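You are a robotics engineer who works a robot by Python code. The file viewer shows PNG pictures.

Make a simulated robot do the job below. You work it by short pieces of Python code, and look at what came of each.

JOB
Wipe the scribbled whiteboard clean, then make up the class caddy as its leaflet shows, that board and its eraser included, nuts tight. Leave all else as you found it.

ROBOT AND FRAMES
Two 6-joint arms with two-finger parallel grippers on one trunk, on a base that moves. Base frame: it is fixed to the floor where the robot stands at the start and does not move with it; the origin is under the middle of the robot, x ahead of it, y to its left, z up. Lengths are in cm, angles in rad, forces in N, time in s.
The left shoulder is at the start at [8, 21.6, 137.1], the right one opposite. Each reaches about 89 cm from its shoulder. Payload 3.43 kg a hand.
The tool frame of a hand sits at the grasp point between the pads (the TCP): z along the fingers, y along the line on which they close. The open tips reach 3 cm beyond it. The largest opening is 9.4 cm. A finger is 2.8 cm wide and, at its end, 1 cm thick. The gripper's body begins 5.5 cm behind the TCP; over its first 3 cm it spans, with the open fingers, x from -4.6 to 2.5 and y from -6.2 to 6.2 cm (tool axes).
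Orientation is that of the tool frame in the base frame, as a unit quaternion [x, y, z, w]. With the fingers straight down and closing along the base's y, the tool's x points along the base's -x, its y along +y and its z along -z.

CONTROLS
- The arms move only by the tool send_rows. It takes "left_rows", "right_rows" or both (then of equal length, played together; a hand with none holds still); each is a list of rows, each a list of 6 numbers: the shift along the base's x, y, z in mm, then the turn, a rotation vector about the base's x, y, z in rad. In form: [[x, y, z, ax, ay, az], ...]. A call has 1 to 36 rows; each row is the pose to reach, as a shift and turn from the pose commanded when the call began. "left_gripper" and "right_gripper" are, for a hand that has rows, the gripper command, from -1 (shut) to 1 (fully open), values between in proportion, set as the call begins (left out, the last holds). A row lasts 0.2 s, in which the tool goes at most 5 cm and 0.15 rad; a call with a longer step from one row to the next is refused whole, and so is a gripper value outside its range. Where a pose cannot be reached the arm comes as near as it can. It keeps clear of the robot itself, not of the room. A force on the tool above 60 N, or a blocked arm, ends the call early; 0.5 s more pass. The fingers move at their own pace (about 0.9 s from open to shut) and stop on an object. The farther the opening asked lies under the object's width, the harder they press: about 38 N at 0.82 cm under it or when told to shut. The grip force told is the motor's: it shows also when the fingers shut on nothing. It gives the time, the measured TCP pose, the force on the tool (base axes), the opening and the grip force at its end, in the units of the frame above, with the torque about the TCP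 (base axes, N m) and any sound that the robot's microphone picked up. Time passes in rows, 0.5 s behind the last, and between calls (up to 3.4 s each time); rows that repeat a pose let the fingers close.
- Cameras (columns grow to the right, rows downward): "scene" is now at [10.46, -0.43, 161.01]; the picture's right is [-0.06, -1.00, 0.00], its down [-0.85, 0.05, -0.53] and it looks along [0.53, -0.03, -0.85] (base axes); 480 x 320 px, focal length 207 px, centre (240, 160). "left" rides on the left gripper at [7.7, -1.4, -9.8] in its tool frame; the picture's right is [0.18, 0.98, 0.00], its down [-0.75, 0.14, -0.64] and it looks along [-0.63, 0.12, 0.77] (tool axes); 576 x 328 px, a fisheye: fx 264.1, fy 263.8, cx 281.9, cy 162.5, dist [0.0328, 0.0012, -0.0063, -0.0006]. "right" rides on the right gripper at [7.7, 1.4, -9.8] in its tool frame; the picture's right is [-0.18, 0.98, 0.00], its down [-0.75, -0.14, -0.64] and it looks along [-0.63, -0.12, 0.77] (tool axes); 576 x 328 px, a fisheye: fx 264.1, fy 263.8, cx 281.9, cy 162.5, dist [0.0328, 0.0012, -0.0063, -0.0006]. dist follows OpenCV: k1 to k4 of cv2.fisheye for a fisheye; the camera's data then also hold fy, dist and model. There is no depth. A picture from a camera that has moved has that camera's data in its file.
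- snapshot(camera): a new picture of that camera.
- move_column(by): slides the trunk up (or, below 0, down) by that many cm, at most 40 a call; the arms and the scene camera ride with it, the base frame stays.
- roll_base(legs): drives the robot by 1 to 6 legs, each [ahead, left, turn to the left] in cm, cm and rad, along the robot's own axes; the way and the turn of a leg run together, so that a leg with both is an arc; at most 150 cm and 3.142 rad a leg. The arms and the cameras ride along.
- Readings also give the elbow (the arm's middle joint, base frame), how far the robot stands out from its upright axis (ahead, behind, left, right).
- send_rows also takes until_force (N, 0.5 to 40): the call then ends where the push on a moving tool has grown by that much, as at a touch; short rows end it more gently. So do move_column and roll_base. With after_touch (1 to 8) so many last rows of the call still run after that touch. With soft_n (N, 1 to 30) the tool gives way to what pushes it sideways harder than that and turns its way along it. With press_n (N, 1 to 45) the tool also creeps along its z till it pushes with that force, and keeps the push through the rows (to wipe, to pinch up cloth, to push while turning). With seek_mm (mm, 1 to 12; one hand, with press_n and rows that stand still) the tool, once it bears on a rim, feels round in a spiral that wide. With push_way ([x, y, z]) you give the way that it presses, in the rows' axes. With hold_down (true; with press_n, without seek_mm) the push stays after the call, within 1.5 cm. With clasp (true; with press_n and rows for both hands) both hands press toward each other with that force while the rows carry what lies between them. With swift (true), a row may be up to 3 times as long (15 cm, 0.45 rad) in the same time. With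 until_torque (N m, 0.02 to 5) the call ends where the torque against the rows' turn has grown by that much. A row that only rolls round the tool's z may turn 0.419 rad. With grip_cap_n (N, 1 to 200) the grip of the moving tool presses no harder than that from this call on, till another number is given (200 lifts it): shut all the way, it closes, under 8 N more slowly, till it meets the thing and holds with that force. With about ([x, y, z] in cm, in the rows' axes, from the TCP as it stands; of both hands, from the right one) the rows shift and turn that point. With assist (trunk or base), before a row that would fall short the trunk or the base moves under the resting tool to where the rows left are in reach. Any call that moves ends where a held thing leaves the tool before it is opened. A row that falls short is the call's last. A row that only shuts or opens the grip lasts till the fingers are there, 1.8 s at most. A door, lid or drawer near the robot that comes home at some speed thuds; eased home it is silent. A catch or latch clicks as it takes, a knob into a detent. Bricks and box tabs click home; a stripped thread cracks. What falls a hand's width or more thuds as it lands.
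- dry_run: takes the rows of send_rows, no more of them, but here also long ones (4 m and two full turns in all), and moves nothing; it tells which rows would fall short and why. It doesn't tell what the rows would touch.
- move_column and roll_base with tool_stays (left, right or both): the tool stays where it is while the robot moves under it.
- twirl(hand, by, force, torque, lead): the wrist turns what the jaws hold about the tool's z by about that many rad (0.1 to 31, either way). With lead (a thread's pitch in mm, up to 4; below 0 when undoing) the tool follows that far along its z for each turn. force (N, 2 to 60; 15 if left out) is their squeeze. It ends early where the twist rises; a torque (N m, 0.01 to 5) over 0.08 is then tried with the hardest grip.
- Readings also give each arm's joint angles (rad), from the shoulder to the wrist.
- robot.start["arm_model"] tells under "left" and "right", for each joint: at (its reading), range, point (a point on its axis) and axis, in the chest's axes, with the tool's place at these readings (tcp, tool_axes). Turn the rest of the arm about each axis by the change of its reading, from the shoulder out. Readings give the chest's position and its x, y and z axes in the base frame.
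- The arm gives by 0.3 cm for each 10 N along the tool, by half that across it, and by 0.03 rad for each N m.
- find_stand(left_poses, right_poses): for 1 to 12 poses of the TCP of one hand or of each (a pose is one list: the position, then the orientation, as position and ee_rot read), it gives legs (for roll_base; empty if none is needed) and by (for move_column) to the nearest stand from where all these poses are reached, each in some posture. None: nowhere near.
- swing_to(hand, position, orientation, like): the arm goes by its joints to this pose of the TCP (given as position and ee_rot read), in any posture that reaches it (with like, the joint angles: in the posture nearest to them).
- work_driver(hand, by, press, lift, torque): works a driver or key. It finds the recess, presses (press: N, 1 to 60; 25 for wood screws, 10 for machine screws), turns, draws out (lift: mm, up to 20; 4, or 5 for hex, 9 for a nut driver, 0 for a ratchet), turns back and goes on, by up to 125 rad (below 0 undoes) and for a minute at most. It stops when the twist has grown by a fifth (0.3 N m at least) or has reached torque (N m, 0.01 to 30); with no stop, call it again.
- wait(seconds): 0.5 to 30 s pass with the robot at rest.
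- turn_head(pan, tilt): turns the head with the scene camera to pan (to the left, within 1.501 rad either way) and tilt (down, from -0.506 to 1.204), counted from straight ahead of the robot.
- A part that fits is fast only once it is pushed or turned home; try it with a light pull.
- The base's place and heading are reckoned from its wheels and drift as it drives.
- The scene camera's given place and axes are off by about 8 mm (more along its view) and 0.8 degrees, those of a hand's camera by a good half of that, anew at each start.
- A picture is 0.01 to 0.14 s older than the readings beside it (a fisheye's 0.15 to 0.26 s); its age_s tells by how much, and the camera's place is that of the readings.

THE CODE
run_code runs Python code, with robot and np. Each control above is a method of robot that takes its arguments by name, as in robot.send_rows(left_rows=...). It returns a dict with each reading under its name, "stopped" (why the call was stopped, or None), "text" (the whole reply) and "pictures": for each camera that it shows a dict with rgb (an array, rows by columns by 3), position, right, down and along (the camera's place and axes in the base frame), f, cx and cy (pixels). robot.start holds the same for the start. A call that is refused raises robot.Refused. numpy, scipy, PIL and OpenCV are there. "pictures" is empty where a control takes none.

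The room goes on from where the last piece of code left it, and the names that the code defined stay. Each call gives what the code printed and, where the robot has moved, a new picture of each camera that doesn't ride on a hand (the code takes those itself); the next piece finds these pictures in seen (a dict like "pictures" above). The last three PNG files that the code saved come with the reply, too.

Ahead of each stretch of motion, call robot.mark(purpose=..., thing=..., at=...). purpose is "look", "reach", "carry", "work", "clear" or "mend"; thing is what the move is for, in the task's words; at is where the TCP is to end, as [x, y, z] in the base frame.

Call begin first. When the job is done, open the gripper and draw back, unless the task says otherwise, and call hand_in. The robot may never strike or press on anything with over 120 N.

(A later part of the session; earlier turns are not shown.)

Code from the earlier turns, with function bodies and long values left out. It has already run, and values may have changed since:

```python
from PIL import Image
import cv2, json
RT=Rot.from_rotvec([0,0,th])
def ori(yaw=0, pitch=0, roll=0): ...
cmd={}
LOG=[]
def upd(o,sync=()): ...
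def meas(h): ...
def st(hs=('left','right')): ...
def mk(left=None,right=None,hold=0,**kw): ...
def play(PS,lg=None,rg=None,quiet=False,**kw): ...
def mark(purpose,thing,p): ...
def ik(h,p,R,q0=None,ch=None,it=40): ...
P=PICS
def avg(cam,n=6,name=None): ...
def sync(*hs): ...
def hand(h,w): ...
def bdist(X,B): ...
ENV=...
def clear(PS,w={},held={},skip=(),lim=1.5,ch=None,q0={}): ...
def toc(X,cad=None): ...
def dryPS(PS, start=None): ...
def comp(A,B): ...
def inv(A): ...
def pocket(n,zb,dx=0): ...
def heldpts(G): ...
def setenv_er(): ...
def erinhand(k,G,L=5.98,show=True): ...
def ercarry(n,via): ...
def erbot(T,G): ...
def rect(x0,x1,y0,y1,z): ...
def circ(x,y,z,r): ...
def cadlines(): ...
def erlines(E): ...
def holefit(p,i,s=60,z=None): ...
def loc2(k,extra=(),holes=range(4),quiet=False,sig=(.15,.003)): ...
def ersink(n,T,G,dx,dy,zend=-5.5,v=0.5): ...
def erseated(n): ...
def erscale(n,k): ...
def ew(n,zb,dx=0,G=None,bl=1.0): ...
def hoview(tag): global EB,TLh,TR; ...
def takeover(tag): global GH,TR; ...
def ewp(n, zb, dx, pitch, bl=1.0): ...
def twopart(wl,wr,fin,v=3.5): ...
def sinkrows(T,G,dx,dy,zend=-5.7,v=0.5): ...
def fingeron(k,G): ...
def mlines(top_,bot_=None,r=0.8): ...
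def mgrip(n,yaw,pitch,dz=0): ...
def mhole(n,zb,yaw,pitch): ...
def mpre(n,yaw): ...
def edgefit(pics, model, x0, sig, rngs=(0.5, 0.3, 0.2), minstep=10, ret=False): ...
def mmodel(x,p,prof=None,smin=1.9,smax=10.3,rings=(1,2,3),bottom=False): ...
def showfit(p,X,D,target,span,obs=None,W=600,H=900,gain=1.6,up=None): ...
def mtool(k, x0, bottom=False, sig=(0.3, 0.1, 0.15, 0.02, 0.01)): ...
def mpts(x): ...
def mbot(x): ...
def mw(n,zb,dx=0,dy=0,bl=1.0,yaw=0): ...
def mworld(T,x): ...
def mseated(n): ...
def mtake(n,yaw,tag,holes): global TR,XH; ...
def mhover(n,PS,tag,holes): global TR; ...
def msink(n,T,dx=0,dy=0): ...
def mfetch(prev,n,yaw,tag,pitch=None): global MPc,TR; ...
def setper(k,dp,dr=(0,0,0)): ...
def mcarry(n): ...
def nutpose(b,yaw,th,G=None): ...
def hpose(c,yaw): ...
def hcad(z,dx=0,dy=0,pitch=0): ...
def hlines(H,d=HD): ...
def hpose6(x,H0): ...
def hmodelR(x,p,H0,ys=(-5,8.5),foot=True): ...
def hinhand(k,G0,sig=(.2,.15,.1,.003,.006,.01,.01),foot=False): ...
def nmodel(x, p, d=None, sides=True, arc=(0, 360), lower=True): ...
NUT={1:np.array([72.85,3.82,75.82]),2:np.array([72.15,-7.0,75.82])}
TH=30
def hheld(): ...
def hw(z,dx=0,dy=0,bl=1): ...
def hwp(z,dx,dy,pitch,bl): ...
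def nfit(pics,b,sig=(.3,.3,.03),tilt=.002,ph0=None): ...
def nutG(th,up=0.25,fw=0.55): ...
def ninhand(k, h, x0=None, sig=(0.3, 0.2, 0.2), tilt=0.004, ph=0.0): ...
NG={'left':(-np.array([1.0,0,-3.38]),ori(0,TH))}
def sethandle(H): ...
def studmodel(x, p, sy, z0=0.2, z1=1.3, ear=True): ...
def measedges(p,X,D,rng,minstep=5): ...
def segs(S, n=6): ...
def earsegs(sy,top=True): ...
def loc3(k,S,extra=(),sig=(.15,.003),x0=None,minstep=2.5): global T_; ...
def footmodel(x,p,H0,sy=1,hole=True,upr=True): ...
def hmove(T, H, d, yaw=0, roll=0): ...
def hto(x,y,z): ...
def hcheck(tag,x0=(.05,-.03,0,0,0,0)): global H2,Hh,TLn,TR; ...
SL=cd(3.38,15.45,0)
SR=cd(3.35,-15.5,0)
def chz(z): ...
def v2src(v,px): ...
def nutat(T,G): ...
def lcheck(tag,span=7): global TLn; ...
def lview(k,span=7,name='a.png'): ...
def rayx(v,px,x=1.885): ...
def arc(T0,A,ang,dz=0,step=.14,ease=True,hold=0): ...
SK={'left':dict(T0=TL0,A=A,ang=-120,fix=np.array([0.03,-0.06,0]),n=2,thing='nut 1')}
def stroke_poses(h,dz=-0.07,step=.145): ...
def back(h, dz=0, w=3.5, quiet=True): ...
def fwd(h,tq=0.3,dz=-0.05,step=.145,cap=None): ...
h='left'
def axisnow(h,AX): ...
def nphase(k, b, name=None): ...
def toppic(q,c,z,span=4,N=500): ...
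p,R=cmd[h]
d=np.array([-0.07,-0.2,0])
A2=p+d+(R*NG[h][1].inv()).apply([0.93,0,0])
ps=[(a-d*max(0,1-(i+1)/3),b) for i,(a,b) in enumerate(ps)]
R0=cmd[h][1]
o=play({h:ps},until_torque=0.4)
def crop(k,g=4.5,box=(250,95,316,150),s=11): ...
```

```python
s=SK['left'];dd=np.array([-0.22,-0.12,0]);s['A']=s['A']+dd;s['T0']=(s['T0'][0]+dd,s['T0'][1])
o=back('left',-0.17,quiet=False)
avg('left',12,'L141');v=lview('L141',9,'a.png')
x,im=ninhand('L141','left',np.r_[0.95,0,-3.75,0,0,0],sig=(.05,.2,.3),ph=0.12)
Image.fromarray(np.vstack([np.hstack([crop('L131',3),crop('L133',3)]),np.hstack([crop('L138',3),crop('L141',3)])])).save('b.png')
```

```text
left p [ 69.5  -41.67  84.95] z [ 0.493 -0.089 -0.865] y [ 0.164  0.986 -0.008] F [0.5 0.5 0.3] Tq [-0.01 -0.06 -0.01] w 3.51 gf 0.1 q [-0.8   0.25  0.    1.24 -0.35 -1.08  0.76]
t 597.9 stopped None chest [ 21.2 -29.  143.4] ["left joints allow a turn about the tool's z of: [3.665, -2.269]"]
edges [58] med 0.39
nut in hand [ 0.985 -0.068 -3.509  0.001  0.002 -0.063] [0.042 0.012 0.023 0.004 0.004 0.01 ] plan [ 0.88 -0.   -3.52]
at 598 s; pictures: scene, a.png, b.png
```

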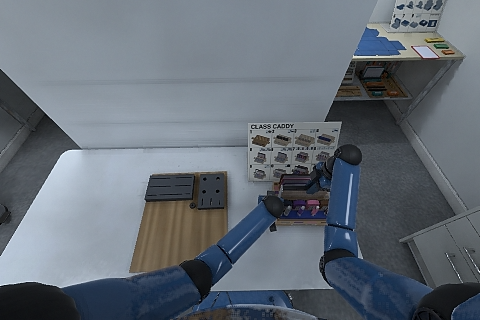

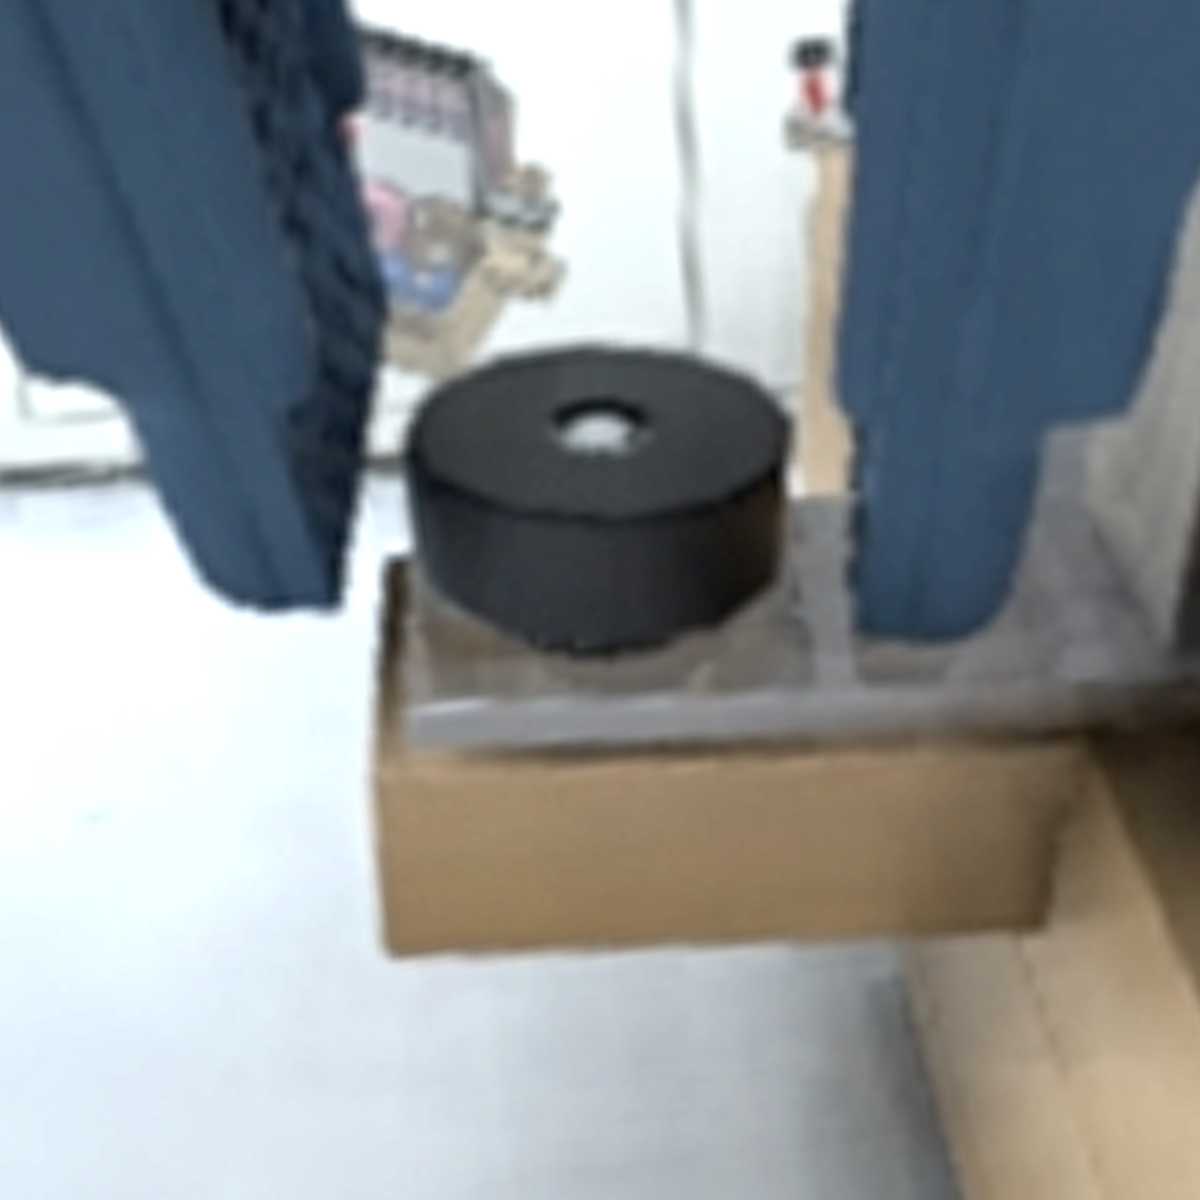

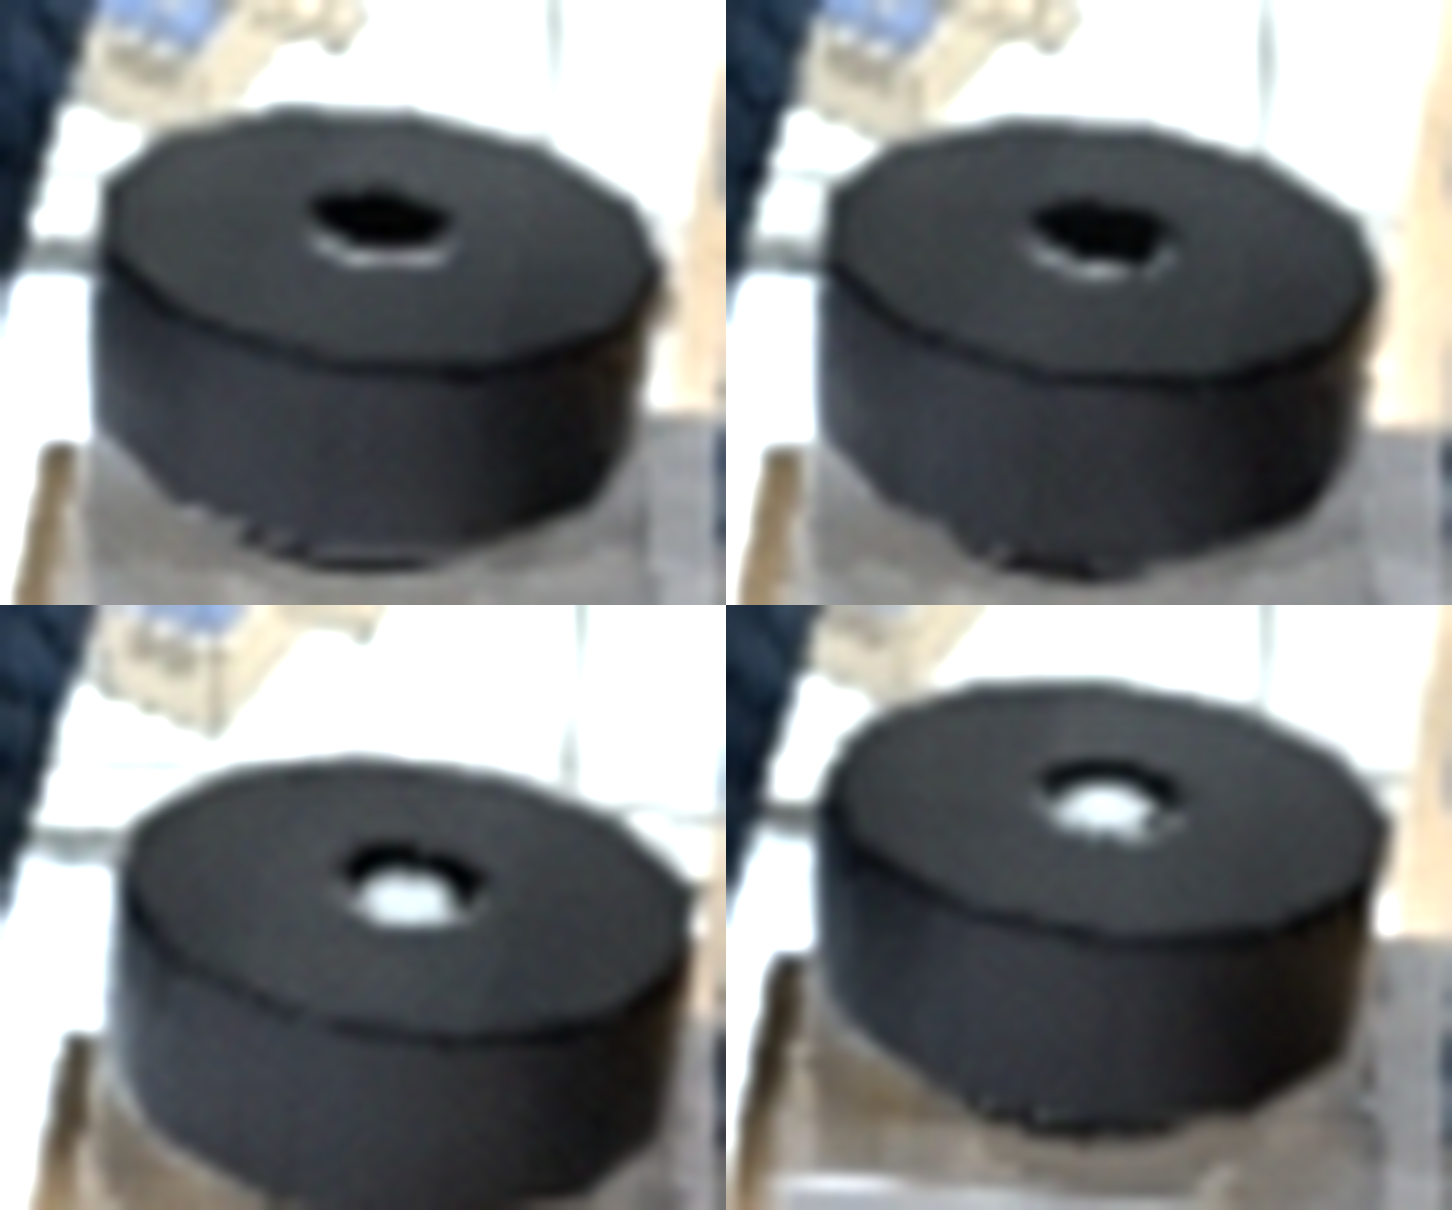

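```python
s=SK['left'];Zs=(s['T0'][1]*NG['left'][1].inv());dd=Zs.apply([0,-0.05,0]);s['A']=s['A']+dd;s['T0']=(s['T0'][0]+dd+[0,0,.1],s['T0'][1])
Tc=s['T0'];keys=[]
for i in range(3):
    ps=arc(Tc,s['A'],-10,0,step=.045,ease=False);Tc=ps[-1]
    mark('work','nut 1',Tc[0])
    o=play({h:([s['T0']]*2 if i==0 else [])+ps},quiet=True,until_torque=0.6,**({'lg':0} if i==0 else {}))
    F=RT.inv().apply(o['left_wrist_force']);Tq=RT.inv().apply(o['left_torque']);r=(s['A']-Tc[0])*[.01,.01,0]
    print(i,'F',F.round(1),'T axis',round(Tq[2]-np.cross(r,F)[2],2),'w',o['left_gripper_width'],o['stopped'],[l for l in o['text'].split('\n') if 'sound' in l or 'heard' in l])
    k='L142'+'abc'[i];avg('left',12,k);keys.append(k)
    if o['stopped']: break
cs=[crop(k,3) for k in ['L141']+keys]
while len(cs)<4: cs.append(cs[0]*0)
Image.fromarray(np.vstack([np.hstack(cs[:2]),np.hstack(cs[2:])])).save('b.png')
```

```text
0 F [-0.3  2.7  0.3] T axis 0.43 w 2.57 None []
1 F [-1.1  3.9 -0.3] T axis 0.39 w 2.57 None []
2 F [1.9 4.  0.3] T axis 0.43 w 2.58 None []
at 602 s; pictures: scene, b.png
```

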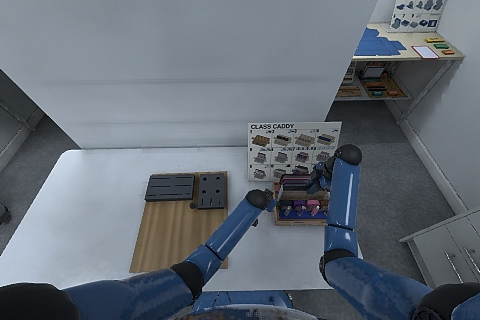

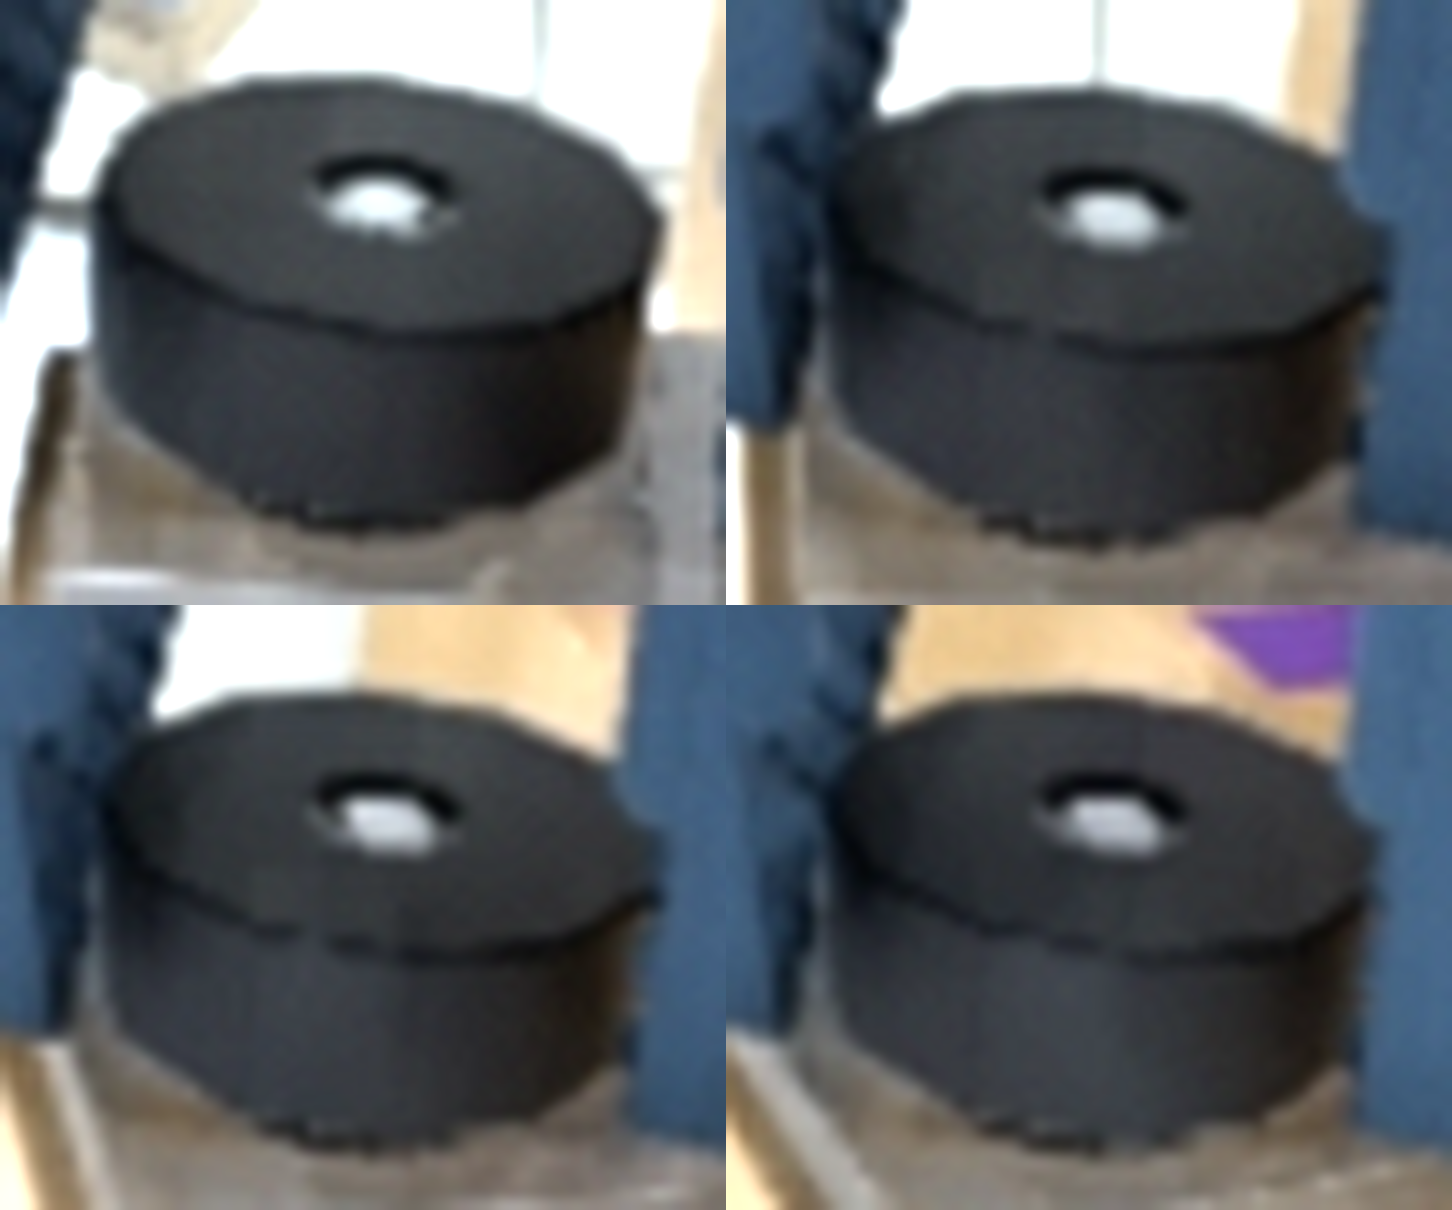

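```python
def tight(h,ang,tq=0.6,step=.06,pre=[],k=None,**kw):
    global Tc
    s=SK[h];ps=arc(Tc,s['A'],ang,0,step=step,ease=False);Tc=ps[-1];mark('work',s['thing'],Tc[0])
    o=play({h:pre+ps},quiet=True,until_torque=tq,**kw);oh='right' if h=='left' else 'left'
    F=RT.inv().apply(o[h+'_wrist_force']);Tq=RT.inv().apply(o[h+'_torque']);r=(s['A']-Tc[0])*[.01,.01,0]
    print('F',F.round(1),'T axis',round(Tq[2]-np.cross(r,F)[2],2),'w',o[h+'_gripper_width'],'other',RT.inv().apply(o[oh+'_wrist_force']).round(1),RT.inv().apply(o[oh+'_torque']).round(2),o['stopped'],[l for l in o['text'].split('\n') if 'sound' in l or 'heard' in l])
    if k: avg(h,12,k)
    return o
s['A']=s['A']+[0,0.05,0];Tc=(Tc[0]+[0,0.05,0],Tc[1])
o=tight('left',-45,k='L143')
Image.fromarray(np.hstack([crop('L142c',3),crop('L143',3)])).save('b.png')
```

```text
F [0.  1.1 0.3] T axis 0.03 w 2.63 other [0.2 3.5 0.7] [-0.04 -0.05 -0.24] None []
at 605 s; pictures: scene, b.png
```

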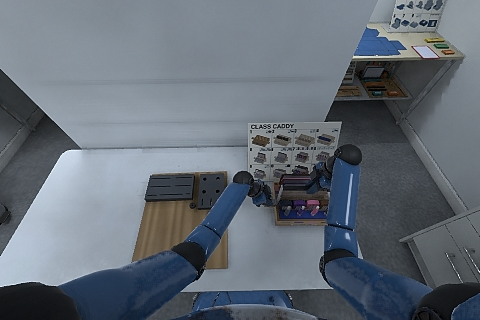

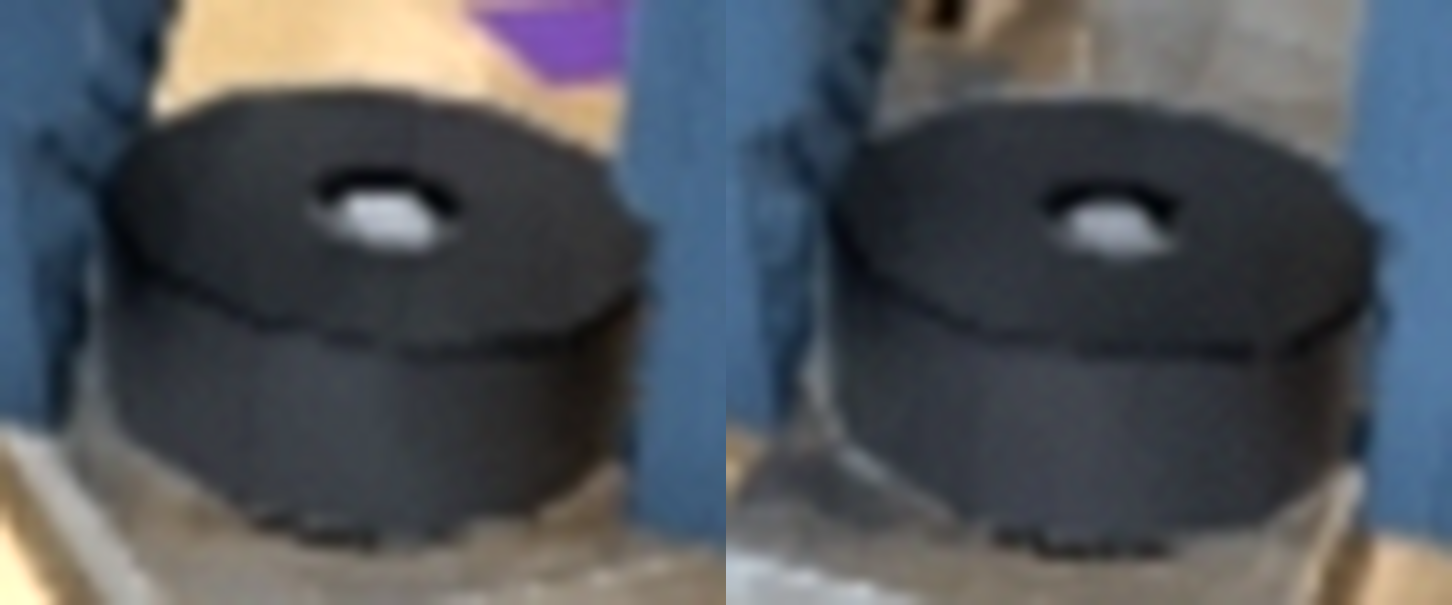

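```python
print(o['text']);print(list(o.keys()))
import re,collections
c=collections.Counter()
for t in LOG:
    for l in t.split('\n'): c[l.split(':')[0][:50]]+=1
print(c)
avg('left',30,'L143')
Image.fromarray(np.vstack([np.hstack([crop('L142a',4),crop('L142b',4)]),np.hstack([crop('L142c',4),crop('L143',4)])])).save('b.png')
```

```text
time: 605.4
left_position: [77.79, 23.55, 85.08]
left_ee_rot: [0.309, 0.915, -0.085, 0.245]
left_wrist_force: [-0.8, 0.8, 0.3]
left_torque: [0.24, -0.08, 0.03]
left_gripper_width: 2.63
left_grip_force: 38.3
left_joint angles: [-0.496, 0.312, 0.0, 1.152, 0.456, -1.182, -1.061]
left_elbow: [39.71, 20.76, 109.66]
right_position: [89.69, 11.92, 96.18]
right_ee_rot: [0.915, -0.381, -0.12, -0.051]
right_wrist_force: [-2.4, 2.5, 0.7]
right_torque: [0.01, -0.06, -0.24]
right_gripper_width: 1.72
right_grip_force: 37.7
right_joint angles: [0.255, 0.225, 0.0, 1.688, 0.278, -1.963, -1.717]
right_elbow: [66.77, -7.89, 108.88]
left joints allow a turn about the tool's z of: [1.92, -4.014]
trunk travel left (down, up): [-76.5, 7.5]
robot x, y, heading: [35.64, -4.67, 0.794]
stands out: [54.4, 40.8, 33.1, 39.9]
chest position: [35.37, -4.32, 143.29]
chest axes: [[0.7022, 0.712, -0.0004], [-0.712, 0.7022, -0.0008], [-0.0003, 0.0009, 1.0]]
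head pan, tilt: [-0.002, 0.951]
['stopped', 'text', 'time', 'left_position', 'left_ee_rot', 'left_wrist_force', 'left_torque', 'left_gripper_width', 'left_grip_force', 'left_joint angles', 'left_elbow', 'right_position', 'right_ee_rot', 'right_wrist_force', 'right_torque', 'right_gripper_width', 'right_grip_force', 'right_joint angles', 'right_elbow', "left joints allow a turn about the tool's z of", 'trunk travel left (down, up)', 'robot x, y, heading', 'stands out', 'chest position', 'chest axes', 'head pan, tilt', 'pictures']
Counter({'time': 178, 'left_position': 178, 'left_ee_rot': 178, 'left_wrist_force': 178, 'left_torque': 178, 'left_gripper_width': 178, 'left_grip_force': 178, 'left_joint angles': 178, 'left_elbow': 178, 'right_position': 178, 'right_ee_rot': 178, 'right_wrist_force': 178, 'right_torque': 178, 'right_gripper_width': 178, 'right_grip_force': 178, 'right_joint angles': 178, 'right_elbow': 178, 'trunk travel left (down, up)': 178, 'robot x, y, heading': 178, 'stands out': 178, 'chest position': 178, 'chest axes': 178, 'head pan, tilt': 178, "right joints allow a turn about the tool's z of": 102, "left joints allow a turn about the tool's z of": 99, 'left_mean force': 30, 'right_mean force': 30, 'left_still pressing with': 9, 'stopped in row 18 (right hand)': 7, 'stopped in row 4 (right hand)': 3, 'stopped in row 15 (left hand)': 3, 'stopped in row 3 (right hand)': 2, 'stopped in row 6 (right hand)': 2, 'stopped in row 6 (left hand)': 2, 'left hand out of reach, approached as far as the a': 1, 'stopped in row 5 (left hand)': 1, 'right hand out of reach, approached as far as the ': 1, 'stopped in row 3 (left hand)': 1, 'stopped in row 17 (right hand)': 1, 'stopped in row 19 (right hand)': 1, 'stopped in row 5 (right hand)': 1, 'stopped in row 7 (right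 hand)': 1, 'stopped in row 8 (left hand)': 1, 'stopped in row 16 (left hand)': 1})
at 605 s; pictures: b.png
```

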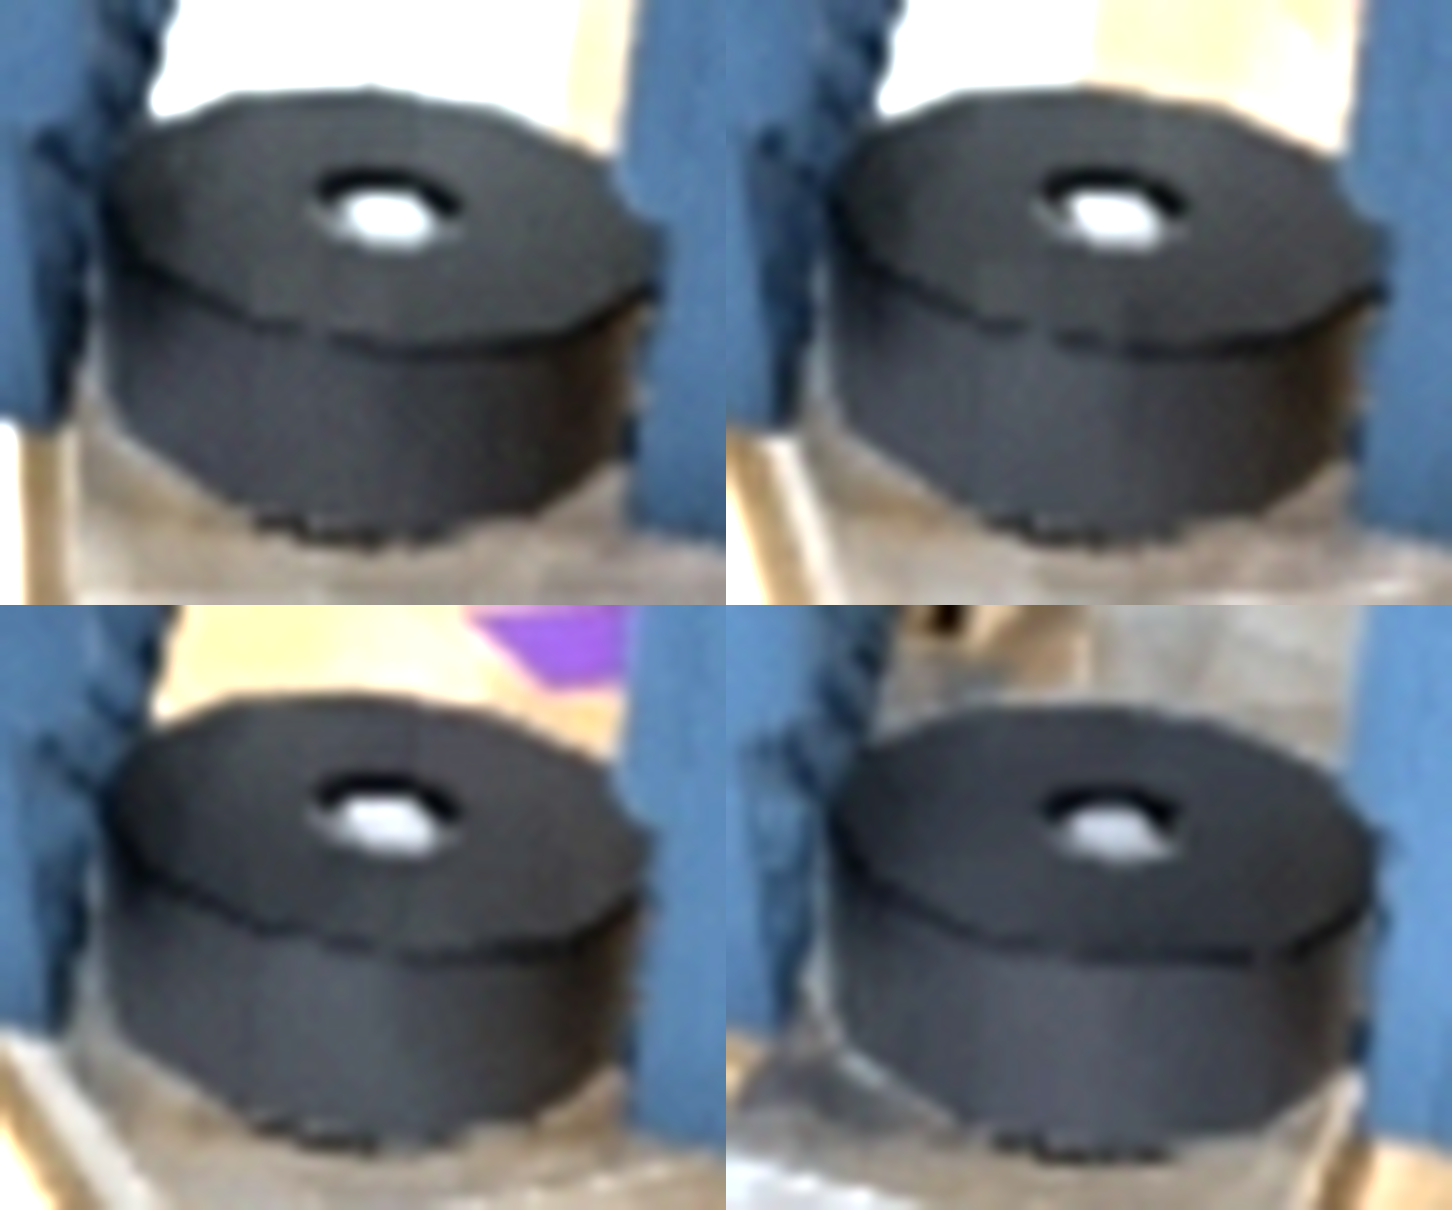

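```python
o=tight('left',-18,step=.045,tq=0.8,k='L144')
Image.fromarray(np.hstack([crop('L143',4),crop('L144',4)])).save('b.png')
print(o['left_torque'])
```

```text
F [ 1.4 -1.5  0.7] T axis 0.41 w 2.66 other [0.3 4.1 2.3] [-0.06 -0.02 -0.22] None []
[0.01, -0.05, 0.43]
at 608 s; pictures: scene, b.png
```

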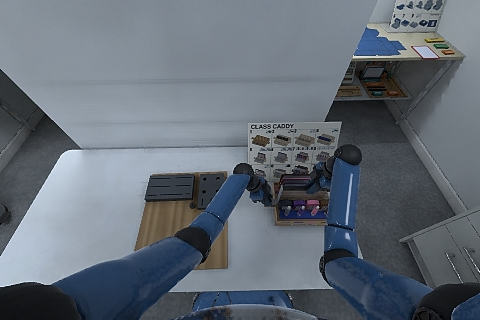

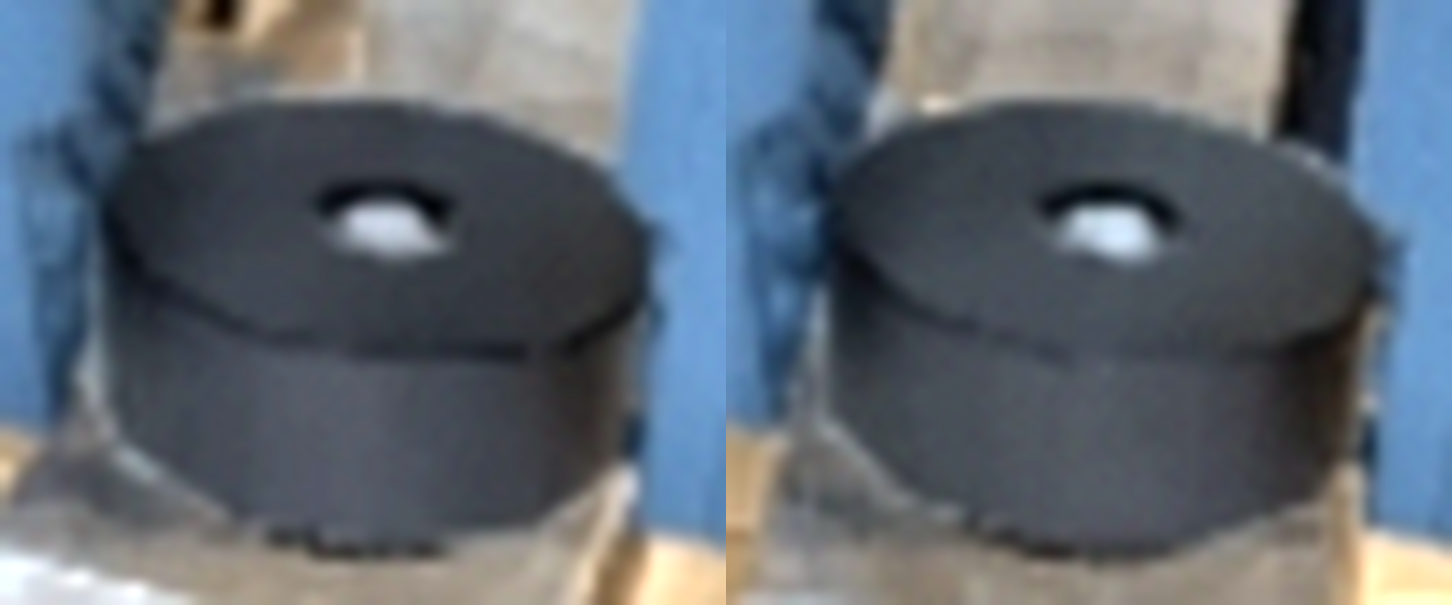

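```python
for k in ('mrack','brack'):
    c,hh,M=ENV[k];print(k,[(c+M@(np.array(hh)*[a,b,1])).round(2).tolist() for a,b in ((-1,-1),(-1,1),(1,1),(1,-1))])
G=nutG(TH,up=0.35);print(G[0])
for yaw in (45,60,75,90,105,120):
    T=nutpose(NUT[2],yaw,TH,G);D=hand('right',3.3);X=T[0]+T[1].apply(np.concatenate(list(D.values())))
    out=[]
    for z in (143.4,138,134,130):
        q=np.array([0.9,0.3,0,1.0,0,-1.0,0.5]);q,e,m,j=ik('right',*T,q,chz(z),it=100);out.append(f'{z}: {e:.1f}/{m:.2f}/{j}')
    print(yaw,{k:round(float(bdist(X,ENV[k]).min()),2) for k in ('mrack','brack','tray')},out,q.round(2))
for z in (143.4,138,134,130):
    q=np.array([0.3,0.5,0,0.8,-.5,-1.3,1.5]);row=[]
    for yaw in range(150,-1,-15):
        q,e,m,j=ik('right',*nutpose(SR+[0,0,.5],yaw,TH,G),q,chz(z),it=100);row.append(f"{yaw}:{e:.1f}/{m:.2f}/{j}")
    print(z,' '.join(row),q.round(2))
```

```text
mrack [[70.34, -21.65, 78.5], [70.37, -9.65, 78.5], [88.77, -9.68, 78.5], [88.74, -21.68, 78.5]]
brack [[75.32, -6.87, 78.8], [74.89, 15.62, 78.8], [87.88, 15.87, 78.8], [88.31, -6.62, 78.8]]
[-0.881  0.     3.623]
45 {'mrack': -0.38, 'brack': 0.54, 'tray': 0.37} ['143.4: 0.3/0.07/3', '138: 0.0/0.80/3', '134: 0.0/1.01/3', '130: 0.0/0.90/5'] [-0.81  0.44  0.    1.19  0.   -1.11  0.  ]
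60 {'mrack': -0.12, 'brack': -0.02, 'tray': 0.37} ['143.4: 1.1/0.16/3', '138: 0.0/0.77/3', '134: 0.0/0.98/3', '130: 0.0/0.88/5'] [-0.76  0.46  0.    1.17  0.17 -1.13 -0.35]
75 {'mrack': -0.02, 'brack': 0.13, 'tray': 0.37} ['143.4: 2.0/0.41/3', '138: 0.0/0.65/3', '134: 0.0/0.89/3', '130: 0.0/0.83/5'] [-0.71  0.5   0.    1.09  0.32 -1.18 -0.69]
90 {'mrack': 0.66, 'brack': 0.49, 'tray': 0.37} ['143.4: 4.0/0.15/3', '138: 0.0/0.34/3', '134: 0.0/0.73/3', '130: 0.0/0.76/5'] [-0.67  0.58  0.    0.96  0.44 -1.24 -1.01]
105 {'mrack': 0.2, 'brack': 0.38, 'tray': 0.37} ['143.4: 5.6/-1.73/6', '138: 1.9/-1.64/6', '134: 0.0/-1.84/6', '130: 0.0/-1.96/6'] [-0.64  0.69  0.    0.76  0.51 -1.29  4.97]
120 {'mrack': -0.13, 'brack': 0.03, 'tray': 0.37} ['143.4: 7.0/-1.44/6', '138: 4.6/-1.56/6', '134: 2.0/-1.65/6', '130: 0.0/-1.59/6'] [-0.63  0.95  0.    0.27  0.56 -1.22  4.6 ]
143.4 150:2.7/-0.17/6 135:2.4/-0.35/6 120:1.2/-0.55/6 105:0.0/-0.74/6 90:0.0/-0.99/6 75:0.0/-1.23/6 60:0.0/-1.47/6 45:0.0/-1.72/6 30:0.0/-1.98/6 15:0.0/-2.26/6 0:0.0/-2.58/6 [ 0.6   0.05  0.    1.5   0.33 -1.14  5.58]
138 150:0.0/-0.17/6 135:0.0/-0.39/6 120:0.0/-0.61/6 105:0.0/-0.84/6 90:0.0/-1.08/6 75:0.0/-1.32/6 60:0.0/-1.56/6 45:0.0/-1.81/6 30:0.0/-2.06/6 15:0.0/-2.33/6 0:0.0/-2.64/6 [ 0.6   0.04  0.    1.68  0.31 -1.3   5.64]
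134 150:0.0/-0.17/6 135:0.0/-0.41/6 120:0.0/-0.65/6 105:0.0/-0.90/6 90:0.0/-1.14/6 75:0.0/-1.39/6 60:0.0/-1.63/6 45:0.0/-1.87/6 30:0.0/-2.12/6 15:0.0/-2.38/6 0:0.0/-2.67/6 [ 0.6   0.06  0.    1.79  0.3  -1.42  5.68]
130 150:0.0/-0.18/6 135:0.0/-0.43/6 120:0.0/-0.69/6 105:0.0/-0.95/6 90:0.0/-1.20/6 75:0.0/-1.45/6 60:0.0/-1.69/6 45:0.0/-1.93/6 30:0.0/-2.18/6 15:0.0/-2.43/6 0:0.0/-2.71/6 [ 0.6   0.08  0.    1.89  0.3  -1.53  5.71]
at 608 s; pictures: none, as the robot has not moved
```

```python
ENV['nut1']=(SL+[0,0,1.15],np.array([1.3,1.3,.8]),np.eye(3))
sync();pl,Rl=cmd['left'];pr,Rr=cmd['right']
NG['right']=nutG(TH,up=0.35)
Tg=nutpose(NUT[2],90,TH,NG['right']);zt=Tg[1].apply([0,0,1.])
hov=(Tg[0]+[0,0,4.2+9.2],Tg[1])
wl=[(pl-Rl.apply([0,0,4.]),Rl),(np.array([66,-24,94.]),ori(-70,30)),(np.array([56,8,99.]),ori(-15,30))]
wr=[(pr+[0,0,4.5],ori(89,20)),(np.array([71,-40,101.]),ori(90,30)),hov]
PS=mk(wl,wr,v=4.2,blend=4)
PS={h:[cmd[h]]+ps for h,ps in PS.items()}
clear(PS,w={'left':3.5,'right':3.4},lim=1.5);ok=dryPS(PS)
print([ (toc(p)[0].round(1).tolist()) for p,R in PS['right'][:8]])
```

```text
17 rows; near: {('left', 'fing', 'earL'): (-0.15, 0), ('left', 'fing', 'HfL'): (0.41, 0), ('left', 'fing', 'nut1'): (0.0, 0), ('right', 'fing', 'Hbar'): (0.53, 0)} | IK trouble: [('right', 1, 0.0, 0.01, 5), ('right', 2, 0.0, -0.06, 5), ('right', 3, 0.0, -0.06, 5), ('right', 4, 0.0, -0.03, 5)] | q end {'left': [0.87, -0.27, 0.0, 2.24, 0.47, -1.71, -0.97], 'right': [-0.67, 0.58, 0.0, 0.96, 0.44, -1.24, -1.01]}
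dry: left hand would fall short: row 14, 15, 16, 17 (row 14: the arm would meet the robot's body; short by 1.5 cm and 0.035 rad; the last pose is in reach with the trunk moved by -5.0 cm; with assist the robot looks for a place from which the rows are in reach)
right hand would fall short: row 3, 4, 5 (row 3: joint 5 at its end (1 is at the shoulder); short by 2.3 cm and 0.052 rad; the last pose is in reach with the trunk
[[3.1, -0.2, 15.0], [3.1, -0.2, 16.3], [3.1, 0.6, 18.9], [3.2, 4.3, 19.6], [3.4, 8.1, 19.6], [3.5, 11.9, 19.7], [3.6, 15.7, 19.6], [3.7, 19.5, 19.1]]
at 608 s; pictures: scene
```

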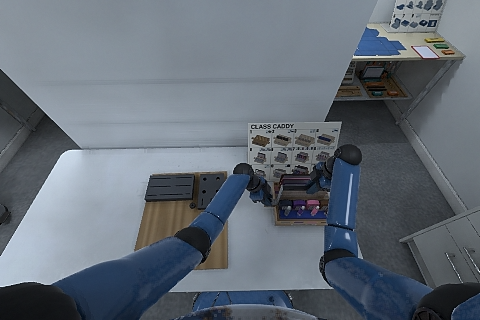

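```python
wl=[(pl-Rl.apply([0,0,4.]),Rl),(np.array([68,-22,94.]),ori(-70,30)),(np.array([64,14,98.]),ori(-20,30))]
wr=[(pr+[0.3,1.0,4.3],ori(89,18,-13)),(np.array([71,-40,100.5]),ori(90,28,-6)),hov]
PS=mk(wl,wr,v=4.2,blend=3)
PS={h:[cmd[h]]+ps for h,ps in PS.items()}
clear(PS,w={'left':3.5,'right':4.5},lim=1.5);ok=dryPS(PS)
print([ (toc(p)[0].round(1).tolist()) for p,R in PS['right'][:8]])
```

```text
18 rows; near: {('left', 'fing', 'earL'): (-0.15, 0), ('left', 'fing', 'HfL'): (0.41, 0), ('left', 'fing', 'nut1'): (0.0, 0), ('right', 'fing', 'Hbar'): (1.08, 0)} | IK trouble: [] | q end {'left': [0.82, 0.02, 0.0, 1.93, 0.48, -1.7, -1.02], 'right': [-0.67, 0.58, 0.0, 0.96, 0.44, -1.24, -1.01]}
dry: every row is in reach
[[3.1, -0.2, 15.0], [3.1, -0.1, 15.7], [3.2, 0.3, 17.3], [3.3, 1.6, 18.8], [3.4, 5.2, 19.3], [3.5, 8.9, 19.3], [3.6, 12.6, 19.3], [3.7, 16.3, 19.2]]
at 608 s; pictures: scene
```

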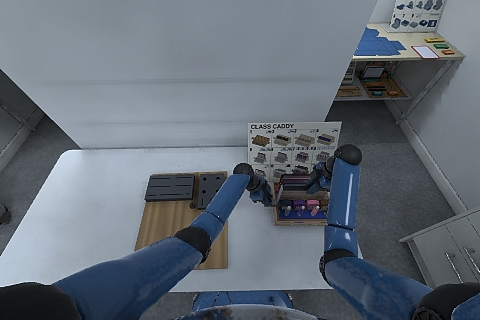

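```python
mark('reach','nut 2',Tg[0]+[0,0,4.2])
o=play(PS,lg=3.5,rg=4.5)
if not o['stopped']:
    o=robot.move_column(by=-9.0);upd(o);sync();st()
    avg('right',8,'R145');avg('left',8,'L145');avg('scene',8,'S145')
    Image.fromarray(np.clip(P['R145']['rgb']*1.4,0,255).astype(np.uint8)).resize((1728,984),Image.BICUBIC).save('a.png')
    Image.fromarray(np.clip(P['L145']['rgb']*1.4,0,255).astype(np.uint8)).resize((1728,984),Image.BICUBIC).save('b.png')
```

```text
left p [64.14 13.84 97.87] z [ 0.469 -0.175 -0.866] y [0.354 0.935 0.003] F [ 0.6 -0.1 -0.8] Tq [ 0.    0.   -0.06] w 3.47 gf 0.1 q [ 0.82  0.02  0.    1.93  0.48 -1.71 -1.03]
right p [72.06 -8.16 92.64] z [ 0.002  0.503 -0.864] y [-1.    -0.003 -0.004] F [ 0.2  0.7 -1.5] Tq [ 0.01 -0.   -0.01] w 4.55 gf 0.1 q [-0.67  0.57  0.    0.97  0.44 -1.24 -1.02]
t 612.8 stopped None chest [ 21.  -28.9 143.4] ["left joints allow a turn about the tool's z of: [1.92, -4.014]", "right joints allow a turn about the tool's z of: [4.014, -1.92]"]
left p [64.06 13.74 89.04] z [ 0.468 -0.177 -0.866] y [0.355 0.935 0.001] F [-0.1 -0.1  0.6] Tq [-0.03  0.    0.01] w 3.47 gf 0.1 q [ 0.82  0.02  0.    1.93  0.48 -1.71 -1.02]
right p [72.36 -8.02 83.83] z [-0.001  0.504 -0.864] y [-1.    -0.004 -0.002] F [-0.4 -0.3  0.8] Tq [ 0.03 -0.   -0.01] w 4.55 gf 0.0 q [-0.67  0.58  0.    0.97  0.44 -1.25 -1.02]
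t 614.5 stopped None chest [ 21.1 -29.  134.3] []
at 614 s; pictures: scene, a.png, b.png
```

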